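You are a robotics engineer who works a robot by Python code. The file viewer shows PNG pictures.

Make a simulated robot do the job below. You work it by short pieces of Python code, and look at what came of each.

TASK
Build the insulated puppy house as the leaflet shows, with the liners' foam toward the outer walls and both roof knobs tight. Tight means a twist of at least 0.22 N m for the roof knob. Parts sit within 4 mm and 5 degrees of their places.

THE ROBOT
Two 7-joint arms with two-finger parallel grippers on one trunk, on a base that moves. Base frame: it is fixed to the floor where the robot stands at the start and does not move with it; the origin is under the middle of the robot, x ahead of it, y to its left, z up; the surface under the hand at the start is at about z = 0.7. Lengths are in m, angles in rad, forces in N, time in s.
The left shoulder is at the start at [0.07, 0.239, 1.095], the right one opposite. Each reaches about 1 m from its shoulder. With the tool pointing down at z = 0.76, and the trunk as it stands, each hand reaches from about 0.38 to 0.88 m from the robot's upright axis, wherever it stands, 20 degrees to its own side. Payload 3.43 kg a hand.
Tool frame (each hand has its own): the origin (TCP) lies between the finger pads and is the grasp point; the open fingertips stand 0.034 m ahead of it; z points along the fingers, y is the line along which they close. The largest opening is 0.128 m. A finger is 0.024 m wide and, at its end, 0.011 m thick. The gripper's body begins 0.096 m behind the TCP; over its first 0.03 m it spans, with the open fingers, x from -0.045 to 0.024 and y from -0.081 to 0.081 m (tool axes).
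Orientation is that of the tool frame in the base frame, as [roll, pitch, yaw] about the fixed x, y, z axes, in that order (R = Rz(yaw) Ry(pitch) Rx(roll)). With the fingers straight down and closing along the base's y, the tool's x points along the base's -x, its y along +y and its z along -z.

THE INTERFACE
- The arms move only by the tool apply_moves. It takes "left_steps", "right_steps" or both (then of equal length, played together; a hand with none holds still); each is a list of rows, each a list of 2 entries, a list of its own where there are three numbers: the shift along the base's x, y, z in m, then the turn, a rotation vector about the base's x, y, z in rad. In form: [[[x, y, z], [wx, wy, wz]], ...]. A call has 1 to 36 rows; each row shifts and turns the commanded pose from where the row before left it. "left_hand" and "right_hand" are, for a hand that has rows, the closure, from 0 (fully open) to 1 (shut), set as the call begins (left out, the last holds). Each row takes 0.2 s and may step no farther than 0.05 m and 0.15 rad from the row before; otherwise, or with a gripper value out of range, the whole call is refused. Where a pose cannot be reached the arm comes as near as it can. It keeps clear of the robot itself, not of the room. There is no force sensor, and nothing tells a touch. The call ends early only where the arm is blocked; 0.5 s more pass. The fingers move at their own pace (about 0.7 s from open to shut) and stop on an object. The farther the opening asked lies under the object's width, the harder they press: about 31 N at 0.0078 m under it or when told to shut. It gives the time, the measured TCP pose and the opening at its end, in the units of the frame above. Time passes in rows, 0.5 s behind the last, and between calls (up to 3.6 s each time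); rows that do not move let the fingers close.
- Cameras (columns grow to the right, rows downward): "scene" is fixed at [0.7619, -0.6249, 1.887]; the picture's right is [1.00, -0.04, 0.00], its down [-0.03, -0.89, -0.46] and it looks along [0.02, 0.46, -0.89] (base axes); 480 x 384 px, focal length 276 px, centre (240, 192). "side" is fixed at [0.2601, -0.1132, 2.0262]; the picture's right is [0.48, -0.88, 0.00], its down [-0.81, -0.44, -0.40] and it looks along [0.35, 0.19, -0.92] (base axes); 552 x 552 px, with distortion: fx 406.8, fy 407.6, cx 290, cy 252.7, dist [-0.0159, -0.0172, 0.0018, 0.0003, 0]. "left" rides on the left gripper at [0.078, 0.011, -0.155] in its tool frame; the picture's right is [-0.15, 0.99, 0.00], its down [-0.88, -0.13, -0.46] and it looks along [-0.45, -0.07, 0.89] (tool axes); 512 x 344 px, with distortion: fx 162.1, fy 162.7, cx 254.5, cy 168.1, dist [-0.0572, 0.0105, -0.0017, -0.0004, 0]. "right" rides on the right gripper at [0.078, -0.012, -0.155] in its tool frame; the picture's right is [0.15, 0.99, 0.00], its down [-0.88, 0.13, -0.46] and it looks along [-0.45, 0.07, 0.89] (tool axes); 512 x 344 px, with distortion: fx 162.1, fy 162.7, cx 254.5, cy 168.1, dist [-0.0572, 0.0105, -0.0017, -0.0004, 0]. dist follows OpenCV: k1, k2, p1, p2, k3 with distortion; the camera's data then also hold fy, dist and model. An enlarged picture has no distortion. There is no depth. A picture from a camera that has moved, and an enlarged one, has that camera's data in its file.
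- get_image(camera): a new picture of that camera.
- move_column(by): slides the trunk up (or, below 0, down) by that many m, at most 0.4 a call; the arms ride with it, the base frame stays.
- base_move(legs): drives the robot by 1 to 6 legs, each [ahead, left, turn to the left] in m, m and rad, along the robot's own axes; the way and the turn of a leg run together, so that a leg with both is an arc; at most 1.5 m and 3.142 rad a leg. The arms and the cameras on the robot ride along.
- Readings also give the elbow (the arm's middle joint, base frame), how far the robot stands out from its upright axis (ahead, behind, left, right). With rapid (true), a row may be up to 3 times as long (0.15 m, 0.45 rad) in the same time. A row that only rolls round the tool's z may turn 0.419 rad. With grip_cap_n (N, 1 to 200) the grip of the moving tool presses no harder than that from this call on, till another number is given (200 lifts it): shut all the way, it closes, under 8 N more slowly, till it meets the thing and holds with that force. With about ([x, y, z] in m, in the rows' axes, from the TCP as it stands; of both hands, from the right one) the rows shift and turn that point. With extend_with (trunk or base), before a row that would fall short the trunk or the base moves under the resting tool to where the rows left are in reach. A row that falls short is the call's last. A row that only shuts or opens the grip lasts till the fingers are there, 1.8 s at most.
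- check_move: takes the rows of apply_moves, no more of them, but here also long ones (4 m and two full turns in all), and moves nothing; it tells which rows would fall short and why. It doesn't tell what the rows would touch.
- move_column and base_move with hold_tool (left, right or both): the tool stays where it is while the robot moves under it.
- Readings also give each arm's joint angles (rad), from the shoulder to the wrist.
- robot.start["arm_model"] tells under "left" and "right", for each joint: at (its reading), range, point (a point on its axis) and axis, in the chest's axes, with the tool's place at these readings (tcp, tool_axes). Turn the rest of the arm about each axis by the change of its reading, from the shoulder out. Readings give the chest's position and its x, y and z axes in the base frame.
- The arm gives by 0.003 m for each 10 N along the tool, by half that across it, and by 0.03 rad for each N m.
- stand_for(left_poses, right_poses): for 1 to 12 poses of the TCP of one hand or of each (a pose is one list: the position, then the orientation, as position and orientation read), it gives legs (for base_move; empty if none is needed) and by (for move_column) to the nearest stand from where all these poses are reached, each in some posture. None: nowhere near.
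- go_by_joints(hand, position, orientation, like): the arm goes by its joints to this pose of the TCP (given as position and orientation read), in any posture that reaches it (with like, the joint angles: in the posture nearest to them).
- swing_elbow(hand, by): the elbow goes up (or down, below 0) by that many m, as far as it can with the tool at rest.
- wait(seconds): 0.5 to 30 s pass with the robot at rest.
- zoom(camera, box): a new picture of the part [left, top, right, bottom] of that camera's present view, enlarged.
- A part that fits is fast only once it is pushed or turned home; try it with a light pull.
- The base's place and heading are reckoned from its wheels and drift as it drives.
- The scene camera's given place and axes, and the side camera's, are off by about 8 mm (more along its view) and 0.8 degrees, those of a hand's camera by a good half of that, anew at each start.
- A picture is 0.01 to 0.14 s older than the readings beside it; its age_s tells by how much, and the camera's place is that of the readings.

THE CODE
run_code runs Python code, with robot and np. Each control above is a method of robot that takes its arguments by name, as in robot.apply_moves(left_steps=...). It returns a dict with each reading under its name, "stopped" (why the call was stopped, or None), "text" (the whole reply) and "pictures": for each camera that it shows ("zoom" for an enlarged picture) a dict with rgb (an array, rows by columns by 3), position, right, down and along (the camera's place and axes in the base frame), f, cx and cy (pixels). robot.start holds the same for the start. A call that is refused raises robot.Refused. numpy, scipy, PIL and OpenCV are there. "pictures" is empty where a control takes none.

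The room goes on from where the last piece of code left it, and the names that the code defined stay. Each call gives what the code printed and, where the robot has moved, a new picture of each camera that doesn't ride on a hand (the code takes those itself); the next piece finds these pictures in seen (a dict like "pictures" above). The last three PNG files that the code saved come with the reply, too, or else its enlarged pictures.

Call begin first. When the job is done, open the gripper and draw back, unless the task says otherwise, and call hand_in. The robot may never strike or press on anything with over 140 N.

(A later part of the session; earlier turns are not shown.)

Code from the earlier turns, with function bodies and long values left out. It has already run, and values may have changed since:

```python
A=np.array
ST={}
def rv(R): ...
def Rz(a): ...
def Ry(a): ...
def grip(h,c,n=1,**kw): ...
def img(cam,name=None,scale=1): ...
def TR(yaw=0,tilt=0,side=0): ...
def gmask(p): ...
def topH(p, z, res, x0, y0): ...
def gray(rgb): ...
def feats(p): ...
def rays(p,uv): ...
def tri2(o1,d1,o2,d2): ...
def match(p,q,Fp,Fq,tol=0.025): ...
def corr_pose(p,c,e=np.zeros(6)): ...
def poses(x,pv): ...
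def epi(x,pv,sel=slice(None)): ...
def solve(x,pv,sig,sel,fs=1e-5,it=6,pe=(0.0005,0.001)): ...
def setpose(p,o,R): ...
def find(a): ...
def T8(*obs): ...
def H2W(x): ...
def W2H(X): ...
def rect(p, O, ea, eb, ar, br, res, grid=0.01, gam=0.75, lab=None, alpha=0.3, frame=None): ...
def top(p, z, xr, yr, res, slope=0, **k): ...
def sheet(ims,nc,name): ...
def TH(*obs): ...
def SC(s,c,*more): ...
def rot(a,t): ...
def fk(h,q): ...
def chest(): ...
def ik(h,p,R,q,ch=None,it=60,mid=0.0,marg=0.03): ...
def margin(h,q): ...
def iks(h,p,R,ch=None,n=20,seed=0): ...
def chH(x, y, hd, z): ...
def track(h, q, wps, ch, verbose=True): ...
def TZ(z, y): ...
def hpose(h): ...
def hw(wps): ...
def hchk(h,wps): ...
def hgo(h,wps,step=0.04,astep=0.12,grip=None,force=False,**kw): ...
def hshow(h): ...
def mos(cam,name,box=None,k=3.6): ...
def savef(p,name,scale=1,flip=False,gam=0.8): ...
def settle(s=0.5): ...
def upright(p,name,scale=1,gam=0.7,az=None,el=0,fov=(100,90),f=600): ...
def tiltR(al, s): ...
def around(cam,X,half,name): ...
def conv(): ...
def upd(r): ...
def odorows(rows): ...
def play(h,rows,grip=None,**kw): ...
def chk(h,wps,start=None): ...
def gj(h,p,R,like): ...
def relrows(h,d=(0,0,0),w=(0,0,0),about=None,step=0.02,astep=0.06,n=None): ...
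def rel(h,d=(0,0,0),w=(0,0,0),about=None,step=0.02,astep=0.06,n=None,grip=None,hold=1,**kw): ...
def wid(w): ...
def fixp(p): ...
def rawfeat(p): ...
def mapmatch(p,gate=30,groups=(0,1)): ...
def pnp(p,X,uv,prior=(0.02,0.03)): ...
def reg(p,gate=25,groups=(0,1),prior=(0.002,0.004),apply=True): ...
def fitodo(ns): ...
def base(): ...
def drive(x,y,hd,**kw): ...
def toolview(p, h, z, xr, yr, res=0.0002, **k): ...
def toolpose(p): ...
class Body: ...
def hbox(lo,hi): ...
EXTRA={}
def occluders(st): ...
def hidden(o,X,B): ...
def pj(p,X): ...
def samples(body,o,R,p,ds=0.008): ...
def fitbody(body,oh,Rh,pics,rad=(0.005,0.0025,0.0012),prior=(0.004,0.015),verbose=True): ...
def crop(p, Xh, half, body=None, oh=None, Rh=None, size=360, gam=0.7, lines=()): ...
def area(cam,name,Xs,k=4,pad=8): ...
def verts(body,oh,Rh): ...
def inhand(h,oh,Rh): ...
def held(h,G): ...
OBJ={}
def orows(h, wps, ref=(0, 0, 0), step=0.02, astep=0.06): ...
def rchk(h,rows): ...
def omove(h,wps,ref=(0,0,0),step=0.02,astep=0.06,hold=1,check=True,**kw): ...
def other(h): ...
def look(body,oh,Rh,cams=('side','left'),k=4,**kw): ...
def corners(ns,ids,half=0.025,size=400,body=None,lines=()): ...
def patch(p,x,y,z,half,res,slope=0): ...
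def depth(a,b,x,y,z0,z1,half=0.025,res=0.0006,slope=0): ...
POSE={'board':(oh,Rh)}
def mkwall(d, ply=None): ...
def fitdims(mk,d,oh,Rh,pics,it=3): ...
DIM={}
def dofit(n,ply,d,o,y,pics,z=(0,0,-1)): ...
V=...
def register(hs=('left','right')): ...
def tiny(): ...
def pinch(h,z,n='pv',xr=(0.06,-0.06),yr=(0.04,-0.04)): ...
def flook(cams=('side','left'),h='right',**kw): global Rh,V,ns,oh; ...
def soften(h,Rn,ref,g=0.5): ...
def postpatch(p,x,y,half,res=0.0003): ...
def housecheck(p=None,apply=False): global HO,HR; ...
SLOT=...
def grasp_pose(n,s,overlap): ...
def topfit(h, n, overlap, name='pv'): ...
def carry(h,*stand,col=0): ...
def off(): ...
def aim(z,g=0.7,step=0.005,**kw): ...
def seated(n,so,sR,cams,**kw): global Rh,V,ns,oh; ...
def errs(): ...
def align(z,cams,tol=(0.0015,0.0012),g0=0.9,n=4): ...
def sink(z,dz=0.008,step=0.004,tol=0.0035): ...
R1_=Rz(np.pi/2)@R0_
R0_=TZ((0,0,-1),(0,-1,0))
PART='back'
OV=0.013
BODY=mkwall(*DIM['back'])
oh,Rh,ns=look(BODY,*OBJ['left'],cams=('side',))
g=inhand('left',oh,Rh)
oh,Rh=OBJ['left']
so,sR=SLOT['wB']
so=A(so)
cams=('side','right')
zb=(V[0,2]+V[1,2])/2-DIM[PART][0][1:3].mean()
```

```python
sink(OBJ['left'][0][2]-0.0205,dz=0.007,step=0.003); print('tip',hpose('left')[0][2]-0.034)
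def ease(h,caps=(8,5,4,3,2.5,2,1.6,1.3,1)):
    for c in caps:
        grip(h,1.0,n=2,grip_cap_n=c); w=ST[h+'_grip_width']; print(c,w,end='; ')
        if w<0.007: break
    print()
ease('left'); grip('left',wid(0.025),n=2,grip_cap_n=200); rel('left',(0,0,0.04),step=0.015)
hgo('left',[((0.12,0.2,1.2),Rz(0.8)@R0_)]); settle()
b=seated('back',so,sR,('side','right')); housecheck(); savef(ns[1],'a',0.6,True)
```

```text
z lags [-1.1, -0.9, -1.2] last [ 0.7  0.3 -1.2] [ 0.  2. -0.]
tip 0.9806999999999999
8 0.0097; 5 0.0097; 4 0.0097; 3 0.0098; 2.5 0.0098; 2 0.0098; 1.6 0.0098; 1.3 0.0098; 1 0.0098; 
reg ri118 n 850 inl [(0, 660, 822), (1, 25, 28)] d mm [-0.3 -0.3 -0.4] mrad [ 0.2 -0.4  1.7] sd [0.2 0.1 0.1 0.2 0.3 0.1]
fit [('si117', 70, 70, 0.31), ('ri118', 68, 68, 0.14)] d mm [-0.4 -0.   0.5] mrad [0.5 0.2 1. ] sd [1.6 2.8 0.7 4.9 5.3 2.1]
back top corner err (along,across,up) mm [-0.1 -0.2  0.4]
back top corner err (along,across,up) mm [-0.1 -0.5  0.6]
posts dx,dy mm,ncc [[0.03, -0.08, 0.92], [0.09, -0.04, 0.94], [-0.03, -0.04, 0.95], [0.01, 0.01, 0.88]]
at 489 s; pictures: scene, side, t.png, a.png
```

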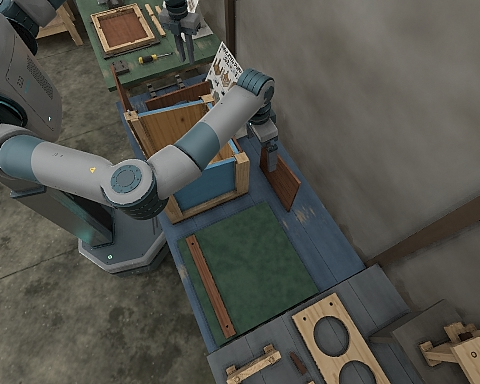

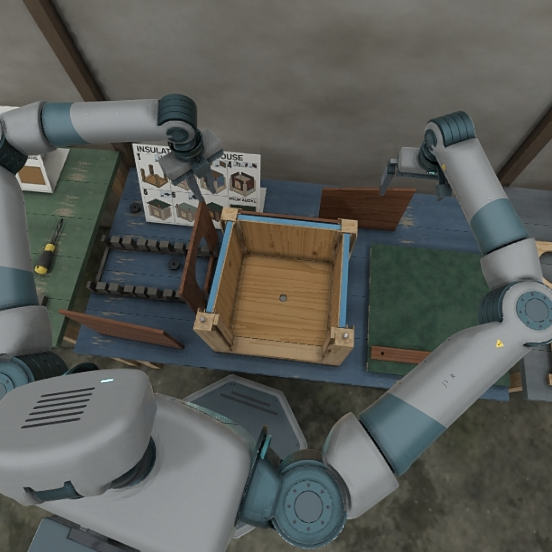

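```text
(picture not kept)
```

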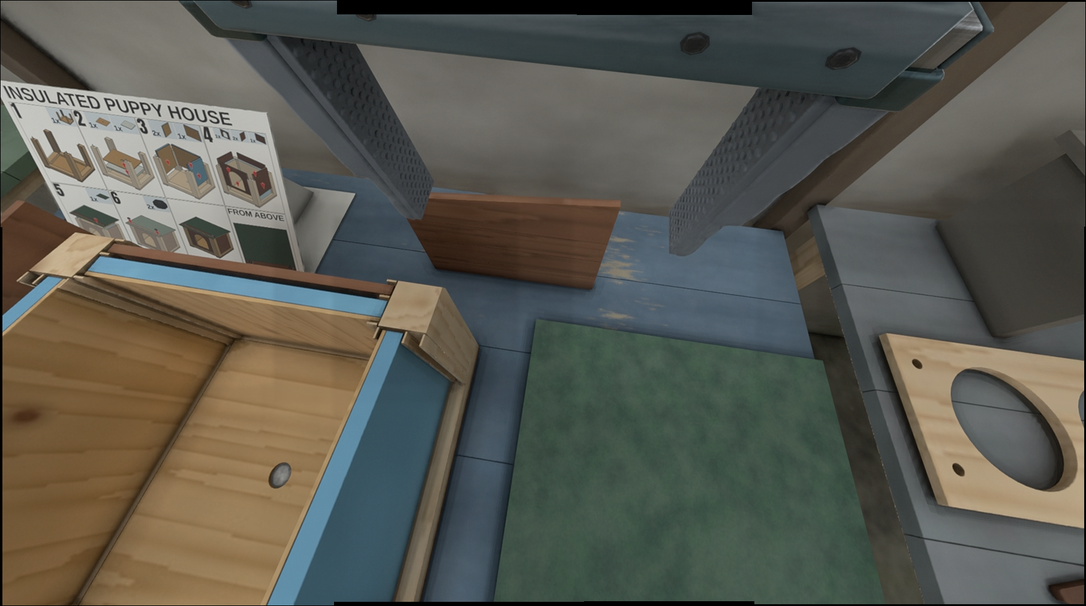

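```python
EXTRA['wB']=((0.174,-0.151,0.75),(0.184,0.151,0.977))
hgo('right',[((-0.03,-0.33,1.25),TR(-10,0))]); hshow('right')
PART='door'; HAND='left'; OV=0.034; gp,gR=grasp_pose('door',1,OV); print(gp,gR[:,1])
hgo('left',[(gp+A([0,0,0.17]),gR)],grip=wid(0.032))
hgo('left',[(gp+A([0,0,0.07]),gR)],step=0.02); hgo('left',[(gp,gR)],step=0.012); settle(); hshow('left'); topfit('left','door',OV)
```

```text
right H [-0.0303 -0.3302  1.251 ] z [ 0.005  -0.0003 -1.    ] y [0.1722 0.9851 0.0006] w 0.128 q [ 1.78  1.06 -1.5   1.87 -1.4   1.78 -2.34] elb [-0.324 -0.496  1.409]
[0.0579 0.2638 0.9932] [ 0.0071 -1.      0.0004]
left H [0.0581 0.2623 0.9941] z [-0.004  -0.0016 -1.    ] y [ 0.0034 -1.      0.0016] w 0.0321 q [ 1.48  0.79 -1.83  2.03  1.36 -1.31 -1.67] elb [-0.011  0.582  1.324]
at 498 s; pictures: scene, side, b.png
```

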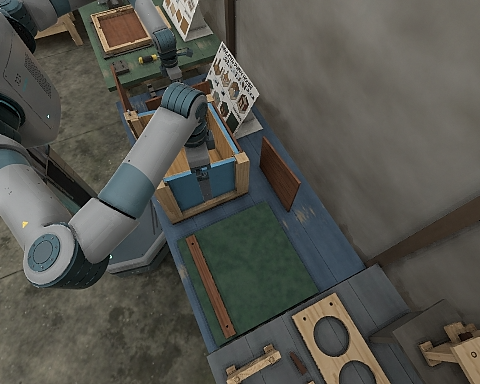

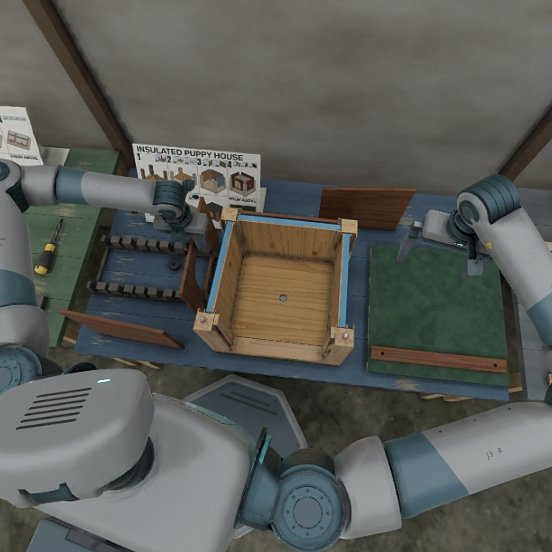

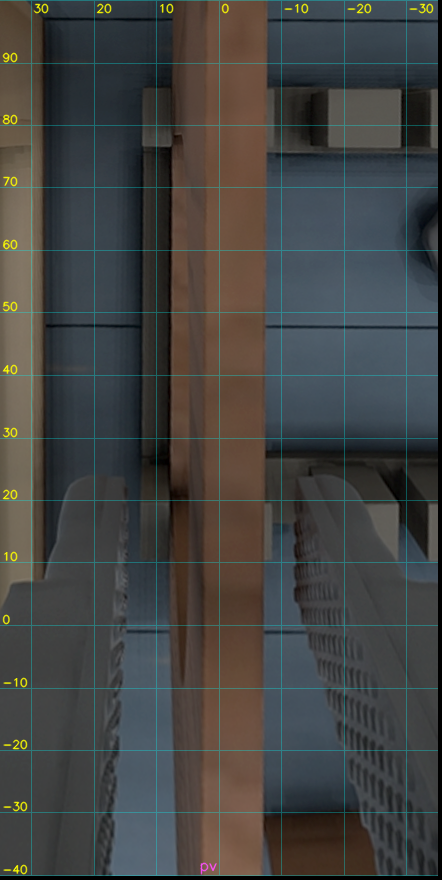

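```python
rel('left',(0,0.0016,0)); grip('left',1.0,n=6,grip_cap_n=200); hshow('left'); OBJ['left']=POSE['door']; BODY=mkwall(*DIM['door']); del EXTRA['door']
oh,Rh=OBJ['left']; omove('left',[(oh+A([0,0,0.05]),None)],step=0.008); so,sR=SLOT['wF']; so=A(so)
omove('left',[((0.058,0.264,1.085),None),((0.0,0.13,1.085),Rz(0.8)@Rh),((-0.08,0.02,1.085),sR),((so[0],0,1.085),sR),((so[0],0,1.062),sR)],step=0.022,astep=0.08)
cams=('side','right'); flook(cams,h='left'); off(); corners(ns,(2,3,6,7),body=BODY,size=260); savef(ns[1],'a',0.6,True)
```

```text
left H [0.0581 0.2663 0.993 ] z [-0.002   0.0004 -1.    ] y [ 0.0033 -1.     -0.0004] w 0.0097 q [ 1.48  0.8  -1.83  2.03  1.36 -1.31 -1.67] elb [-0.014  0.584  1.327]
lag mm [ 1.1 -0.  -1. ] mrad [ 5.2  0.  -6. ] w 0.0097 q [ 1.55  0.81 -1.79  2.06  1.44 -1.37 -1.67] elb [-0.01  0.59  1.35]
lag mm [-0.6 -0.7  2.6] mrad [-2.1 -4.4  3.4] w 0.0097 q [ 2.38  0.09 -1.67  2.01  2.31 -1.25  0.39] elb [-0.09  0.31  1.67]
reg ri120 n 828 inl [(0, 698, 804), (1, 17, 24)] d mm [ 0.2 -0.5  0.2] mrad [-1.8  0.   3.9] sd [0.1 0.1 0.1 0.1 0.1 0.1]
fit [('si119', 124, 123, 0.14), ('ri120', 56, 55, 0.17)] d mm [-4.1 -0.5  1.3] mrad [-0.5  1.3 -2.8] sd [0.1 0.2 0.4 1.  0.9 0.7]
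[[-0.1784, -0.1509, 1.3438], [-0.1776, 0.1501, 1.3438], [-0.1779, 0.15, 1.0632], [-0.1788, -0.1511, 1.0634]]
ends (along,across,z) mm [[-0.5, -4.5, 1063.4], [-0.5, -3.7, 1063.2]] tilt mrad [-0.5  1.3 -2.8]
at 513 s; pictures: scene, side, t.png, b.png, a.png
```

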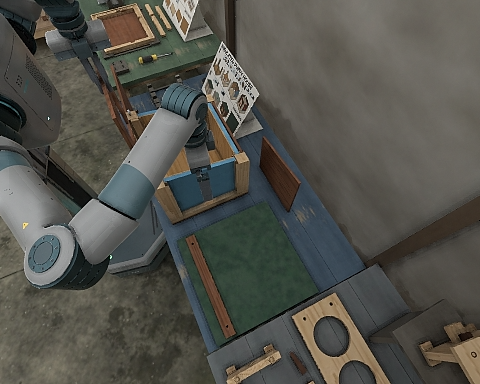

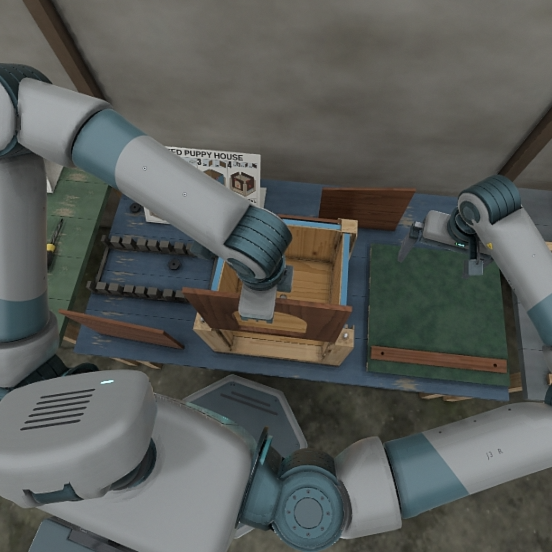

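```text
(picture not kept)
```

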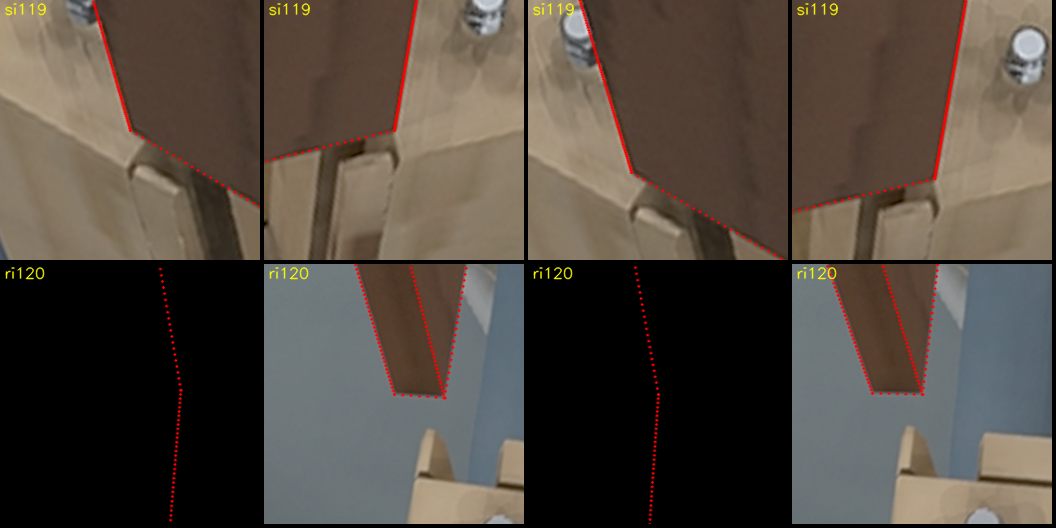

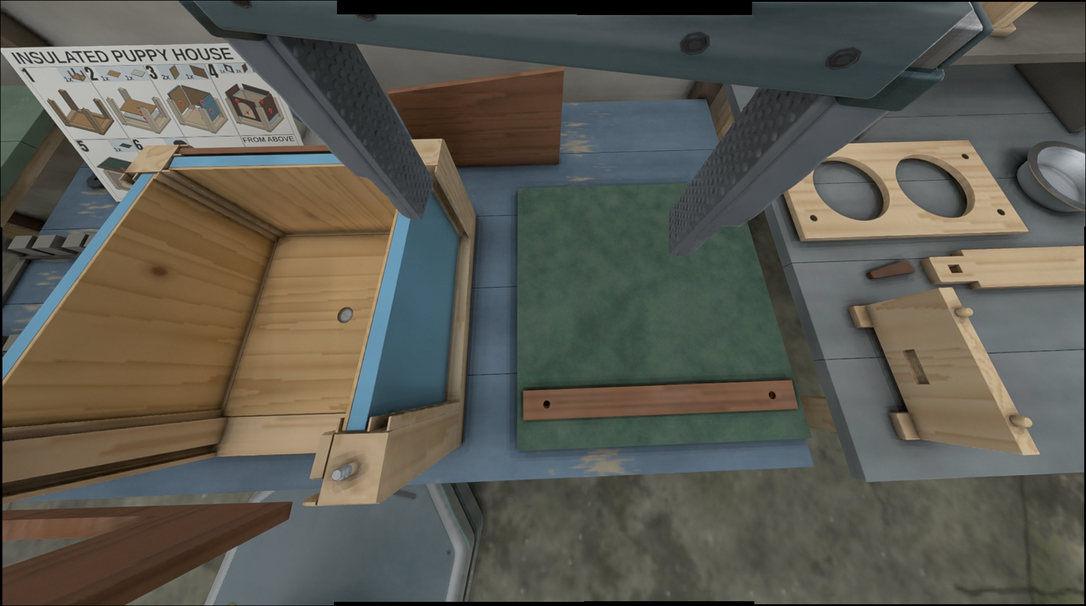

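```python
align(1.039,cams); corners(ns,(2,3,6,7),body=BODY,size=260)
sink(1.005,dz=0.007); flook(cams,h='left'); off()
```

```text
lag mm [ 0.3 -0.  -2.7] mrad [-0.5  1.2 -2.5] w 0.0097 q [ 2.35  0.08 -1.71  2.05  2.27 -1.19  0.4 ] elb [-0.08  0.31  1.66]
reg ri122 n 821 inl [(0, 684, 797), (1, 17, 24)] d mm [ 0.3 -0.6  0.2] mrad [-1.7  0.1  4. ] sd [0.1 0.1 0.1 0.1 0.1 0.1]
fit [('si121', 124, 123, 0.14), ('ri122', 69, 68, 0.17)] d mm [-0.   0.8 -1.5] mrad [-0.5  1.2 -2.2] sd [0.1 0.2 0.5 1.1 0.9 0.7]
[[-0.1747, -0.1496, 1.318], [-0.1739, 0.1514, 1.318], [-0.1743, 0.1513, 1.0375], [-0.175, -0.1498, 1.0376]]
ends (along,across,z) mm [[0.8, -0.8, 1037.6], [0.8, -0.0, 1037.5]] tilt mrad [-0.5  1.4 -2.5]
z lags [0.8, 0.3, 0.9, 2.0, 0.2] last [-0.9  0.1  0.2] [4. 1. 4.]
reg ri124 n 832 inl [(0, 695, 802), (1, 17, 30)] d mm [ 0.2 -0.7  0.1] mrad [-1.7  0.   3.9] sd [0.1 0.1 0.1 0.1 0.1 0.1]
fit [('si123', 117, 114, 0.11), ('ri124', 71, 69, 0.15)] d mm [-0.2  0.1 -0.1] mrad [ 1.6 -1.3  3.7] sd [0.1 0.3 0.5 1.3 0.9 0.7]
[[-0.1747, -0.15, 1.2851], [-0.175, 0.1511, 1.2857], [-0.1751, 0.1514, 1.0051], [-0.1747, -0.1496, 1.0048]]
ends (along,across,z) mm [[0.9, -0.4, 1004.8], [0.9, -0.8, 1005.1]] tilt mrad [1.1 0.1 1.3]
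at 519 s; pictures: scene, side, b.png, t.png
```

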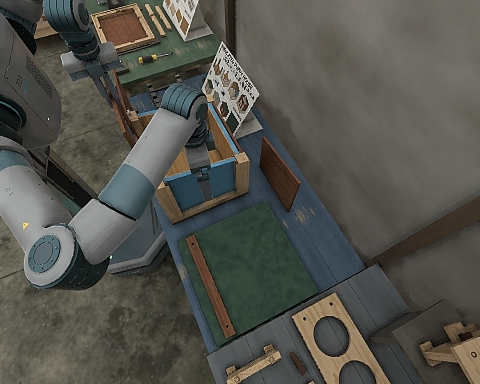

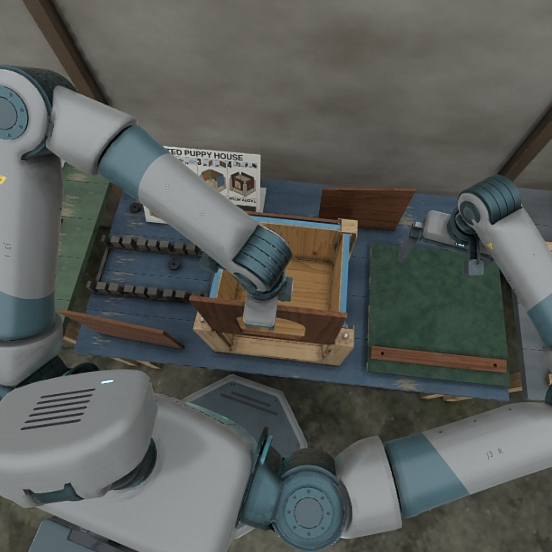

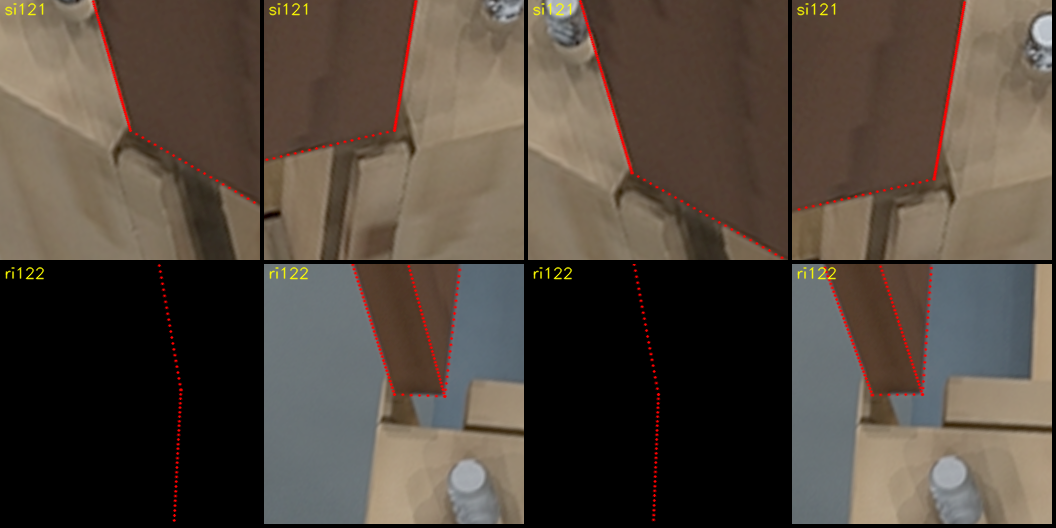

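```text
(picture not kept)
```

```python
aim(1.0,g=0.5); sink(0.89,dz=0.015,step=0.005); flook(cams,h='left'); off()
if errs()[1]>0.0008 or errs()[0]>0.0012: aim(0.887,g=0.5)
sink(0.785,dz=0.015,step=0.005); flook(cams,h='left'); off(); hshow('left')
zb=(V[0,2]+V[1,2])/2-DIM[PART][0][1:3].mean(); print(zb); OBJ['left']=(A([*oh[:2],zb]),Rh)
sink(0.7477,dz=0.008,step=0.003); grip('left',wid(0.035),n=3); rel('left',(0,0,0.06),step=0.015)
hgo('left',[((-0.05,0.25,1.22),R1_)]); settle()
b=seated('door',so,sR,('side','right')); housecheck(); savef(ns[1],'a',0.6,True)
```

```text
lag mm [ 0.4 -0.4  0.7] mrad [0.6 2.  0.6] w 0.0097 q [ 2.33  0.04 -1.76  2.09  2.21 -1.12  0.45] elb [-0.08  0.29  1.65]
z lags [-0.5, -1.3, -0.5, -0.6, 1.0, 0.9, -2.1, -1.2] last [ 0.2  0.5 -1.2] [-1. -1.  0.]
reg ri126 n 834 inl [(0, 699, 811), (1, 18, 23)] d mm [ 0.3 -0.7  0.1] mrad [-1.7  0.1  4. ] sd [0.1 0.1 0.1 0.1 0.1 0.1]
fit [('si125', 87, 84, 0.13), ('ri126', 77, 75, 0.18)] d mm [-0.2 -0.3 -0.6] mrad [0.9 1.9 0.6] sd [0.3 0.6 0.4 2.3 1.1 0.9]
[[-0.1741, -0.1508, 1.1696], [-0.1744, 0.1502, 1.1702], [-0.175, 0.1506, 0.8896], [-0.1746, -0.1504, 0.8892]]
ends (along,across,z) mm [[0.1, -0.4, 889.2], [0.1, -0.7, 889.6]] tilt mrad [1.4 2.  1.2]
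z lags [0.4, 1.4, 0.1, 1.8, -0.5, 0.6, 0.3] last [ 1.3 -0.5  0.3] [ 0.  4. -0.]
reg ri128 n 832 inl [(0, 680, 807), (1, 20, 25)] d mm [ 0.3 -0.7  0.1] mrad [-1.7  0.1  3.9] sd [0.1 0.1 0.1 0.1 0.1 0.1]
fit [('si127', 64, 59, 0.1), ('ri128', 63, 61, 0.16)] d mm [-0.   0.3  0.3] mrad [-0.7  2.2 -0.1] sd [0.5 1.1 0.5 3.8 1.5 1. ]
[[-0.1735, -0.1502, 1.0655], [-0.1738, 0.1508, 1.0659], [-0.175, 0.151, 0.7854], [-0.1747, -0.15, 0.7852]]
ends (along,across,z) mm [[0.5, -0.4, 785.2], [0.5, -0.7, 785.4]] tilt mrad [0.7 4.1 1.1]
left H [-0.1774  0.0004  1.0651] z [-0.0076 -0.001  -1.    ] y [ 1.     -0.0025 -0.0076] w 0.0097 q [ 2.06 -0.18 -2.13  2.17  1.67 -0.78  0.8 ] elb [-0.032  0.191  1.54 ]
0.7853094305758942
z lags [-0.5, -1.4, 1.0, -0.8, 0.5] last [-1.8  1.1  0.5] [ 4. -5. -2.]
reg ri130 n 863 inl [(0, 727, 836), (1, 19, 27)] d mm [-0.4 -1.4  0.2] mrad [-0.8  0.4  1.7] sd [0.1 0.1 0.1 0.1 0.1 0.1]
fit [('si129', 70, 70, 0.1), ('ri130', 57, 57, 0.11)] d mm [-0.4 -0.  -0. ] mrad [-0.  -0.7  0.4] sd [1.8 2.8 0.4 3.9 5.  0.9]
door top corner err (along,across,up) mm [ 0.  -0.6 -0. ]
door top corner err (along,across,up) mm [ 0.  -0.7 -0. ]
posts dx,dy mm,ncc [[0.03, -0.08, 0.92], [0.08, -0.03, 0.94], [-0.04, -0.03, 0.94], [0.02, 0.02, 0.88]]
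at 547 s; pictures: scene, side, t.png, a.png
```

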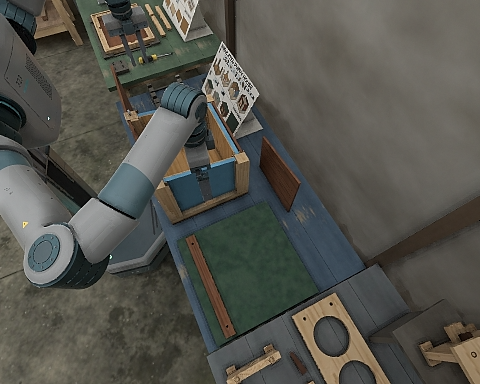

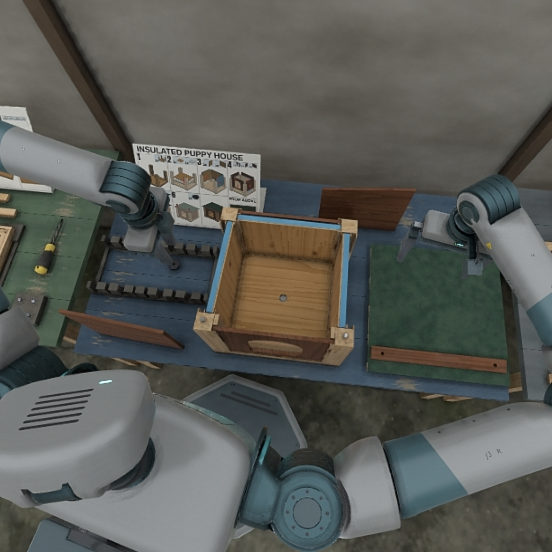

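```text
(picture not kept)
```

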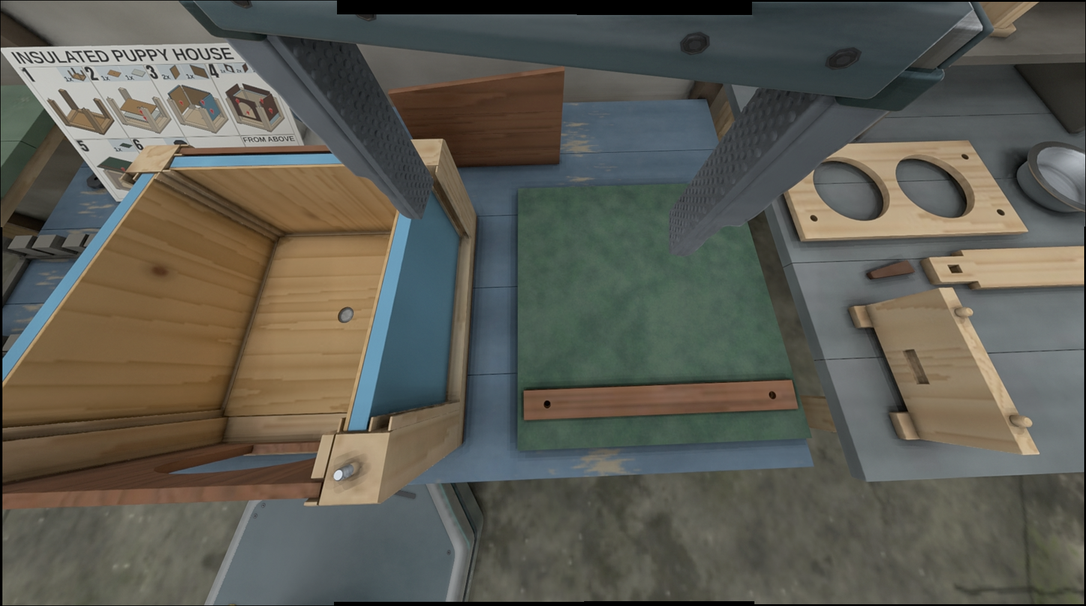

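```python
EXTRA['wF']=((-0.184,-0.151,0.93),(-0.174,0.151,1.027))
DIM['w2'][0][:3]=[0.2812,0.2363,0.276]; DIM['w1'][0][:3]=[0.2812,0.2363,0.276]; POSE['w2']=(A([*POSE['w2'][0][:2],0.7006]),POSE['w2'][1])
drive(-0.66,0.08,-8); hgo('right',[((0.0,-0.14,1.22),TR(-10,0))]); hshow('right')
PART='w2'; HAND='left'; OV=0.013; gp,gR=grasp_pose('w2',1,OV); print(gp,gR[:,1])
hgo('left',[(gp+A([0.03,0,0.2]),gR)],grip=wid(0.036)); settle(); ok=register()
area('side','s',verts(mkwall(*DIM['w2']),*POSE['w2'])); del EXTRA['w2']; print(fitbody(mkwall(*DIM['w2']),*POSE['w2'],['s',ok[0]])[0])
hgo('left',[(gp+A([0,0,0.05]),gR)],step=0.02); hgo('left',[(gp,gR)],step=0.012); settle(); hshow('left'); topfit('left','w2',OV)
```

```text
base [-0.658  0.077 -7.944] None
right H [ 0.0015 -0.1371  1.2203] z [-0.0028 -0.0042 -1.    ] y [ 0.1722  0.9851 -0.0046] w 0.128 q [ 1.71  0.42 -1.53  1.41 -1.47  1.69 -2.11] elb [-0.247 -0.368  1.415]
[-0.1798  0.4462  0.9783] [ 0.9981 -0.0613  0.0002]
reg le131 n 820 inl [(0, 487, 786), (1, 0, 34)] d mm [ 1.3 -2.5 -0.7] mrad [-0.8 -0.9 -0.7] sd [0.2 0.2 0.2 0.2 0.3 0.2]
reg le131 n 735 inl [(0, 490, 735), (1, 0, 0)] d mm [ 0. -0.  0.] mrad [0. 0. 0.] sd [0.2 0.2 0.2 0.2 0.3 0.2]
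reg ri132 n 935 inl [(0, 506, 654), (1, 58, 281)] d mm [ 1.4 -0.9 -0.3] mrad [-1.8  1.8  0.5] sd [0.1 0.1 0.1 0.1 0.1 0.1]
reg ri132 n 694 inl [(0, 514, 610), (1, 58, 84)] d mm [ 0. -0. -0.] mrad [0. 0. 0.] sd [0.1 0.1 0.1 0.1 0.1 0.1]
odo [ 0.0036 -0.0028 -0.0104] res [[-0.4  1.1  0.9  0.2  0.7  0.5]
 [ 0.4 -1.1  0.4  1.6 -0.6 -0.3]]
base [-0.657  0.076 -7.94 ]
fit [('s', 201, 201, 0.25), ('le131', 172, 172, 0.24)] d mm [-0.3 -0.4  1.1] mrad [-0.2  0.6 -0.5] sd [0.2 0.4 0.5 1.9 0.8 0.6]
[-0.1803  0.4423  0.7017]
left H [-0.1784  0.4453  0.9806] z [-0.0017 -0.0009 -1.    ] y [ 0.9979 -0.0643 -0.0016] w 0.0354 q [ 1.73  1.33 -2.18  2.18  1.33 -1.18 -0.61] elb [-0.369  0.692  1.353]
at 560 s; pictures: scene, side, b.png
```

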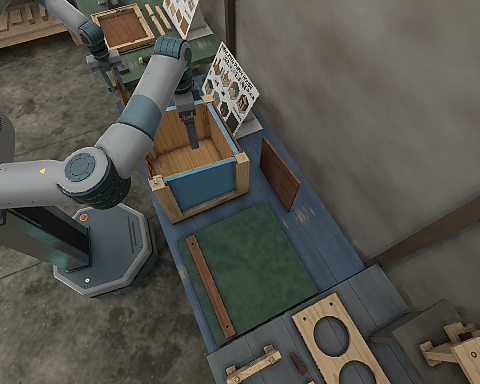

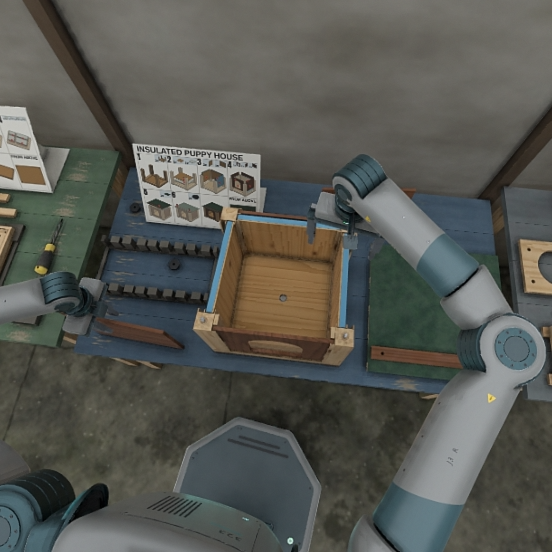

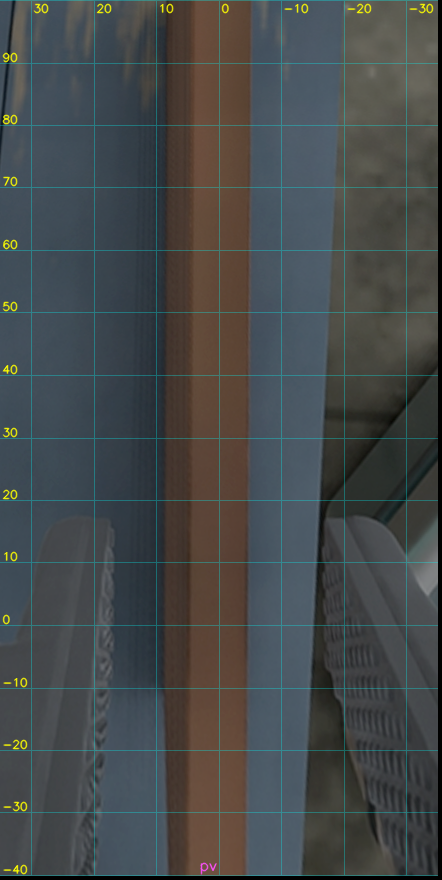

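```python
rel('left',(0.001,0,-0.0015)); grip('left',1.0,n=6,grip_cap_n=200); hshow('left'); OBJ['left']=POSE['w2']; BODY=mkwall(*DIM['w2'])
oh,Rh=OBJ['left']; omove('left',[(oh+A([0,0,0.04]),None)],step=0.008); so,sR=SLOT['wL']; so=A(so); assert ST['left_grip_width']>0.008
omove('left',[((-0.18,0.443,0.8),None),((-0.1,0.43,1.085),None),((-0.04,0.32,1.085),Rz(0.8)@Rh),((0,0.24,1.085),sR),((0,so[1],1.08),sR),((0,so[1],1.045),sR)],step=0.018,astep=0.07)
cams=('side','right'); flook(cams,h='left'); off(); g=inhand('left',oh,Rh); print(g[0],rv(g[1])); corners(ns,(2,3,6,7),body=BODY,size=260)
```

```text
left H [-0.1785  0.4458  0.9791] z [-0.0037 -0.0018 -1.    ] y [ 0.9979 -0.0643 -0.0036] w 0.0098 q [ 1.73  1.33 -2.18  2.18  1.33 -1.18 -0.61] elb [-0.37   0.693  1.352]
lag mm [ 0.1  0.1 -0.4] mrad [ 1.9 -1.1 -3. ] w 0.0098 q [ 1.79  1.36 -2.12  2.22  1.4  -1.28 -0.64] elb [-0.38  0.7   1.36]
lag mm [-2.1 -1.3  1.5] mrad [0.2 0.4 4. ] w 0.0098 q [ 2.18  0.57 -1.98  1.57  2.07 -1.52  1.02] elb [-0.21  0.46  1.56]
reg ri134 n 534 inl [(0, 398, 459), (1, 57, 75)] d mm [-0.5  0.9  2. ] mrad [-0.  -0.4  1.1] sd [0.1 0.1 0.1 0.1 0.1 0.1]
fit [('si133', 151, 147, 0.2), ('ri134', 60, 60, 0.12)] d mm [-3.8  0.1  1.1] mrad [ 1.  -0.7 -2.9] sd [0.1 0.2 0.2 0.8 0.9 0.8]
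[[0.1367, 0.1935, 1.2825], [-0.1445, 0.1943, 1.322], [-0.1443, 0.1946, 1.046], [0.1369, 0.1937, 1.0462]]
ends (along,across,z) mm [[3.8, -0.3, 1046.2], [3.8, 0.5, 1046.0]] tilt mrad [ 1.  -0.7 -2.9]
[-0.0017  0.0006  0.2785] [-0.0036 -0.0007  0.001 ]
at 575 s; pictures: scene, side, t.png, b.png
```

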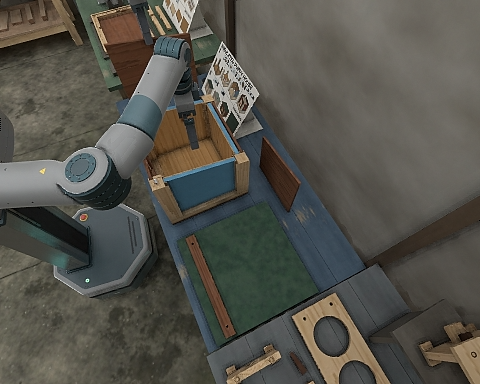

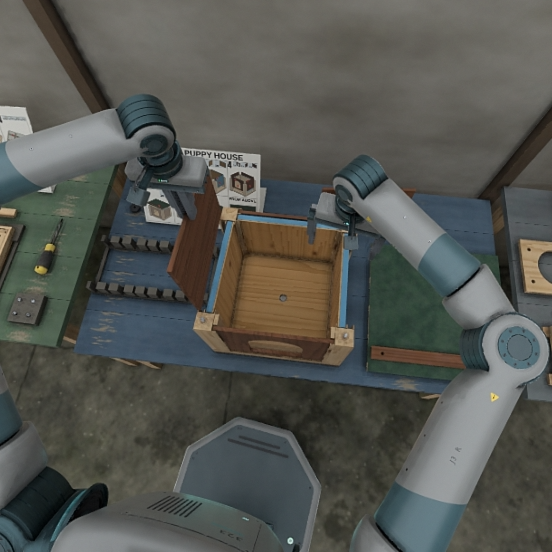

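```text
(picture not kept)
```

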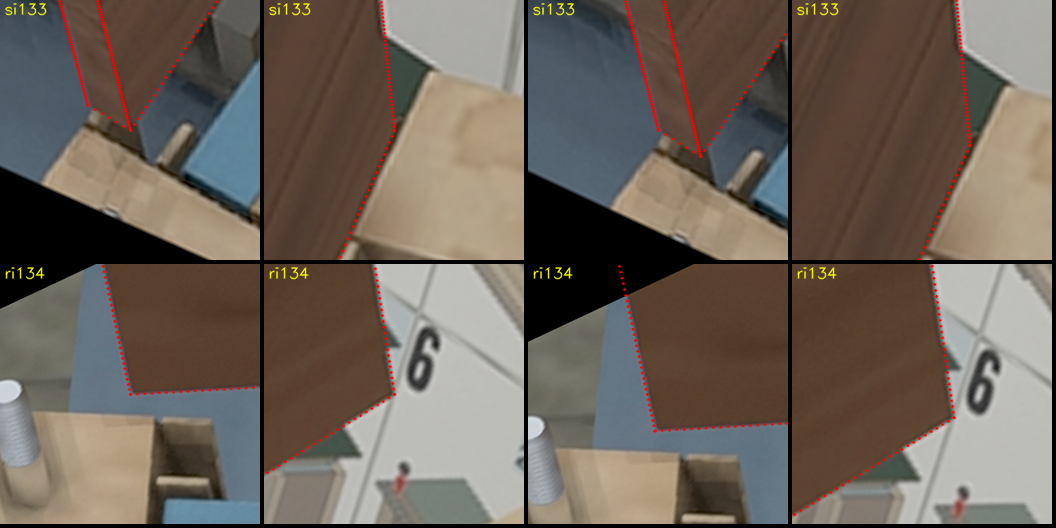

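```python
align(1.033,cams); sink(0.996,dz=0.007); flook(cams,h='left'); off()
if errs()[1]>0.0012 or errs()[0]>0.0015: align(0.994,cams,g0=0.6)
sink(0.963,dz=0.007); flook(cams,h='left'); off(); corners(ns,(2,3,6,7),body=BODY,size=260)
```

```text
lag mm [ 0.9  1.2 -0.8] mrad [ 0.9 -0.6 -2.7] w 0.0098 q [ 2.17  0.57 -2.    1.57  2.06 -1.5   1.02] elb [-0.21  0.46  1.56]
reg ri136 n 517 inl [(0, 388, 440), (1, 52, 77)] d mm [-1.2 -0.2  0.6] mrad [-1.5  2.4  0.9] sd [0.1 0.1 0.1 0.1 0.1 0.1]
fit [('si135', 150, 143, 0.22), ('ri136', 63, 63, 0.15)] d mm [ 0.   1.  -0.7] mrad [ 0.7 -0.5 -2.4] sd [0.1 0.2 0.3 0.8 0.9 0.8]
[[0.1401, 0.1945, 1.2687], [-0.1411, 0.1952, 1.3082], [-0.1409, 0.1955, 1.0322], [0.1403, 0.1947, 1.0324]]
ends (along,across,z) mm [[0.4, 0.6, 1032.4], [0.4, 1.4, 1032.2]] tilt mrad [ 0.8 -0.6 -2.7]
lag mm [-1.   0.3  0.4] mrad [ 0.5 -0.4 -1.6] w 0.0098 q [ 2.17  0.57 -2.    1.57  2.06 -1.5   1.01] elb [-0.21  0.46  1.56]
reg ri138 n 504 inl [(0, 380, 431), (1, 57, 73)] d mm [-1.1 -0.2  0.5] mrad [-1.4  2.4  0.9] sd [0.1 0.1 0.1 0.1 0.2 0.1]
fit [('si137', 151, 147, 0.22), ('ri138', 63, 62, 0.17)] d mm [ 0.3  0.2 -0.2] mrad [ 0.9 -0.3 -2.2] sd [0.1 0.2 0.3 0.8 0.9 0.8]
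[[0.1407, 0.1939, 1.2685], [-0.1405, 0.1948, 1.308], [-0.1404, 0.1951, 1.032], [0.1408, 0.1942, 1.0322]]
ends (along,across,z) mm [[-0.2, 0.1, 1032.2], [-0.2, 1.1, 1032.0]] tilt mrad [ 1.2 -0.5 -3.3]
z lags [1.0, -0.7, -1.2, 0.4, -0.0, 0.2] last [ 0.9 -0.2  0.2] [4.2 5.  5. ]
reg ri140 n 484 inl [(0, 369, 416), (1, 53, 68)] d mm [-1.3 -0.3  0.5] mrad [-1.5  2.4  1. ] sd [0.1 0.1 0.1 0.1 0.1 0.1]
fit [('si139', 135, 131, 0.23), ('ri140', 66, 50, 0.17)] d mm [-1.3  1.  -0.2] mrad [2.2 4.  8.5] sd [0.2 0.2 0.4 0.9 1.1 0.9]
[[0.1402, 0.1956, 1.2316], [-0.1408, 0.194, 1.2723], [-0.1418, 0.195, 0.9963], [0.1394, 0.1964, 0.9953]]
ends (along,across,z) mm [[1.2, 2.4, 995.3], [1.1, 0.9, 996.3]] tilt mrad [3.4 3.5 5.2]
lag mm [-0.5 -0.8  0.1] mrad [ 4.1  3.1 -4.9] w 0.0098 q [ 2.12  0.57 -2.02  1.61  2.02 -1.44  1.04] elb [-0.2   0.47  1.54]
reg ri142 n 496 inl [(0, 373, 421), (1, 54, 75)] d mm [-1.2 -0.2  0.6] mrad [-1.4  2.5  0.9] sd [0.1 0.1 0.1 0.1 0.1 0.1]
fit [('si141', 135, 128, 0.24), ('ri142', 67, 49, 0.14)] d mm [-0.6  0.   0.5] mrad [ 1.8  3.1 -4.9] sd [0.2 0.2 0.4 0.9 1.1 0.9]
[[0.1406, 0.1936, 1.2302], [-0.1404, 0.1942, 1.2712], [-0.1417, 0.1951, 0.9952], [0.1395, 0.1943, 0.9939]]
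ends (along,across,z) mm [[1.1, 0.3, 993.9], [1.1, 1.1, 995.2]] tilt mrad [ 3.2  4.5 -2.8]
z lags [-1.2, -1.3, -0.3, 0.4, -0.9] last [ 1.6  1.2 -0.9] [-4.2  1.   2. ]
reg ri144 n 513 inl [(0, 398, 443), (1, 56, 70)] d mm [-1.2 -0.2  0.5] mrad [-1.4  2.5  0.9] sd [0.1 0.1 0.1 0.1 0.1 0.1]
fit [('si143', 121, 102, 0.34), ('ri144', 40, 40, 0.16)] d mm [0.1 0.4 0.1] mrad [-2.   0.9  1. ] sd [0.2 0.3 0.3 1.2 1.2 1.1]
[[0.1409, 0.1946, 1.1986], [-0.1401, 0.195, 1.2398], [-0.1415, 0.1954, 0.9638], [0.1397, 0.1948, 0.9623]]
ends (along,across,z) mm [[1.0, 0.8, 962.3], [1.0, 1.3, 963.8]] tilt mrad [ 1.3  5.4 -1.8]
at 587 s; pictures: scene, side, t.png, b.png
```

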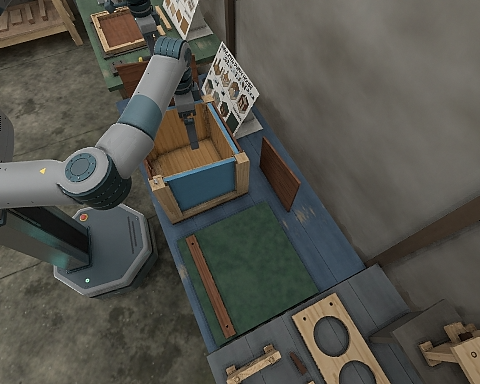

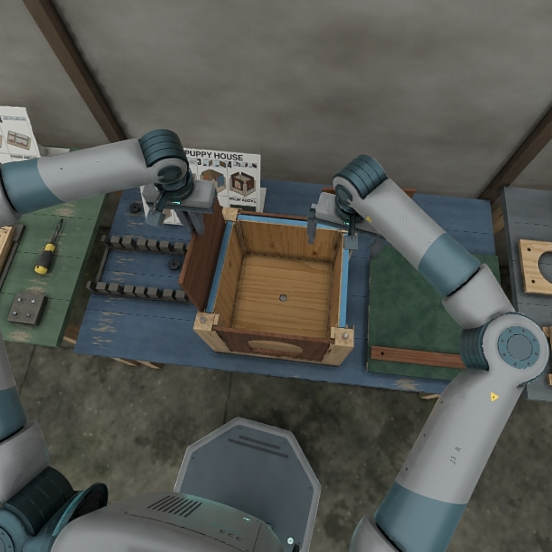

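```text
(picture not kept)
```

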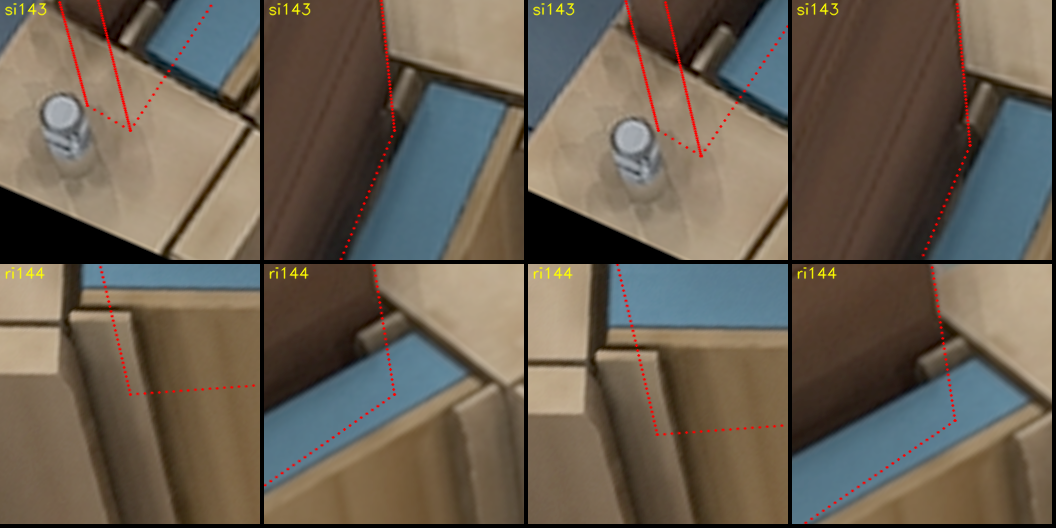

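```python
aim(0.96,g=0.5); sink(0.87,dz=0.015,step=0.005); flook(cams,h='left'); off()
if errs()[1]>0.001 or errs()[0]>0.0012: aim(0.867,g=0.5)
sink(0.785,dz=0.015,step=0.005); flook(cams,h='left'); off(); hshow('left')
zb=(V[0,2]+V[1,2])/2-DIM[PART][0][1:3].mean(); print(zb); OBJ['left']=(A([*oh[:2],zb]),Rh)
sink(0.7632,dz=0.007,step=0.003); print('tip',hpose('left')[0][2]-0.034)
ease('left',(3,1)); grip('left',wid(0.022),n=3,grip_cap_n=200); rel('left',(0,0,0.04),step=0.015)
hgo('left',[((0.0,0.3,1.22),R1_@Rz(-0.8))]); settle()
b=seated('w2',so,sR,('side','right')); housecheck(); savef(ns[1],'a',0.6,True)
```

```text
lag mm [-1.  0.  1.] mrad [-0.4 -5.3 -0.9] w 0.0098 q [ 2.08  0.59 -2.03  1.65  1.97 -1.39  1.07] elb [-0.2   0.47  1.52]
z lags [-0.5, -0.5, -2.1, -0.6, -1.3, -1.0] last [ 0.7  0.3 -1. ] [-2.  1. -1.]
reg ri146 n 580 inl [(0, 455, 517), (1, 53, 63)] d mm [-1.2 -0.2  0.5] mrad [-1.5  2.4  0.9] sd [0.1 0.1 0.1 0.1 0.1 0.1]
fit [('si145', 62, 62, 0.21), ('ri146', 58, 55, 0.16)] d mm [ 1.3 -0.  -0.9] mrad [-0.2 -3.1  0.4] sd [0.5 0.9 0.3 3.7 2.2 1.6]
[[0.1413, 0.1944, 1.1054], [-0.1399, 0.1945, 1.145], [-0.1398, 0.1946, 0.869], [0.1414, 0.1945, 0.8691]]
ends (along,across,z) mm [[-0.8, 0.4, 869.1], [-0.8, 0.6, 869.0]] tilt mrad [ 0.4 -0.4 -0.5]
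z lags [-0.1, 0.8, 0.0, -0.9, -1.4, -0.3] last [-0.6 -1.5 -0.3] [2. 1. 1.]
reg ri148 n 647 inl [(0, 502, 581), (1, 50, 66)] d mm [-1.2 -0.2  0.5] mrad [-1.5  2.4  0.9] sd [0.1 0.1 0.1 0.1 0.1 0.1]
fit [('si147', 42, 40, 0.17), ('ri148', 74, 73, 0.25)] d mm [-0.8 -1.7 -0.9] mrad [-4.1  0.7  2.5] sd [1.1 2.2 0.3 8.5 4.1 2.8]
[[0.1406, 0.194, 1.0204], [-0.1406, 0.1936, 1.0602], [-0.1406, 0.1926, 0.7842], [0.1406, 0.1931, 0.7841]]
ends (along,across,z) mm [[0.0, -0.9, 784.1], [0.0, -1.5, 784.2]] tilt mrad [-3.6  0.3  2. ]
left H [-0.0008  0.1888  1.0636] z [-0.001  -0.0016 -1.    ] y [ 0.003   1.     -0.0016] w 0.0098 q [ 1.85  0.56 -2.15  1.69  1.77 -1.12  1.15] elb [-0.163  0.457  1.443]
0.7841648476887336
z lags [-0.4, -0.5, -0.2] last [ 0.1 -0.4 -0.2] [-3. -1.  0.]
tip 1.0084
3 0.0098; 1 0.0098; 
reg ri150 n 646 inl [(0, 492, 567), (1, 53, 79)] d mm [ 0.  -0.7  1.2] mrad [-0.7  1.  -0.9] sd [0.1 0.1 0.1 0.1 0.1 0.1]
fit [('si149', 66, 66, 0.11), ('ri150', 66, 66, 0.17)] d mm [ 0.  -0.2  0.2] mrad [-1.5 -0.6  1.3] sd [2.8 1.7 0.5 4.9 3.4 2.2]
w2 top corner err (along,across,up) mm [0.1 0.4 0.2]
w2 top corner err (along,across,up) mm [0.1 0.  0.1]
posts dx,dy mm,ncc [[0.03, -0.08, 0.91], [-0.18, 0.01, 0.13], [-0.04, -0.03, 0.94], [-0.02, 0.02, 0.87]]
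at 610 s; pictures: scene, side, t.png, a.png
```

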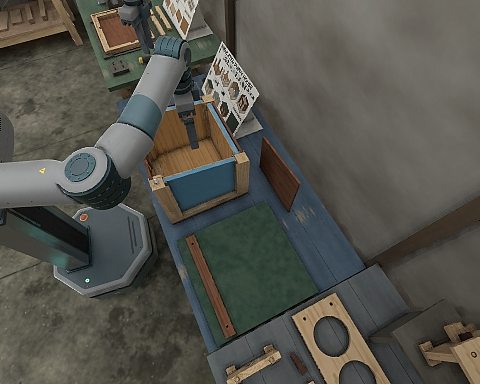

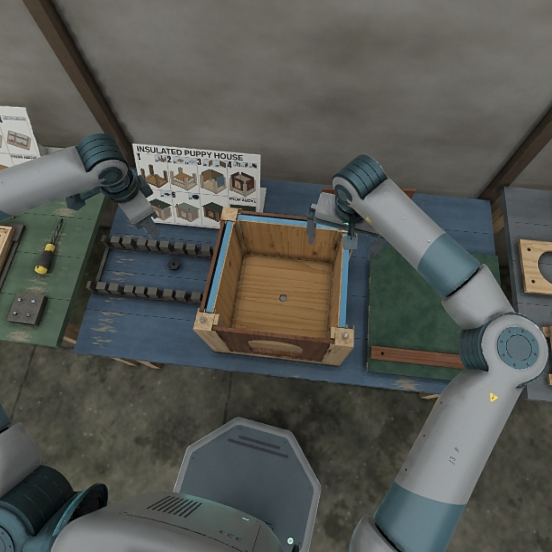

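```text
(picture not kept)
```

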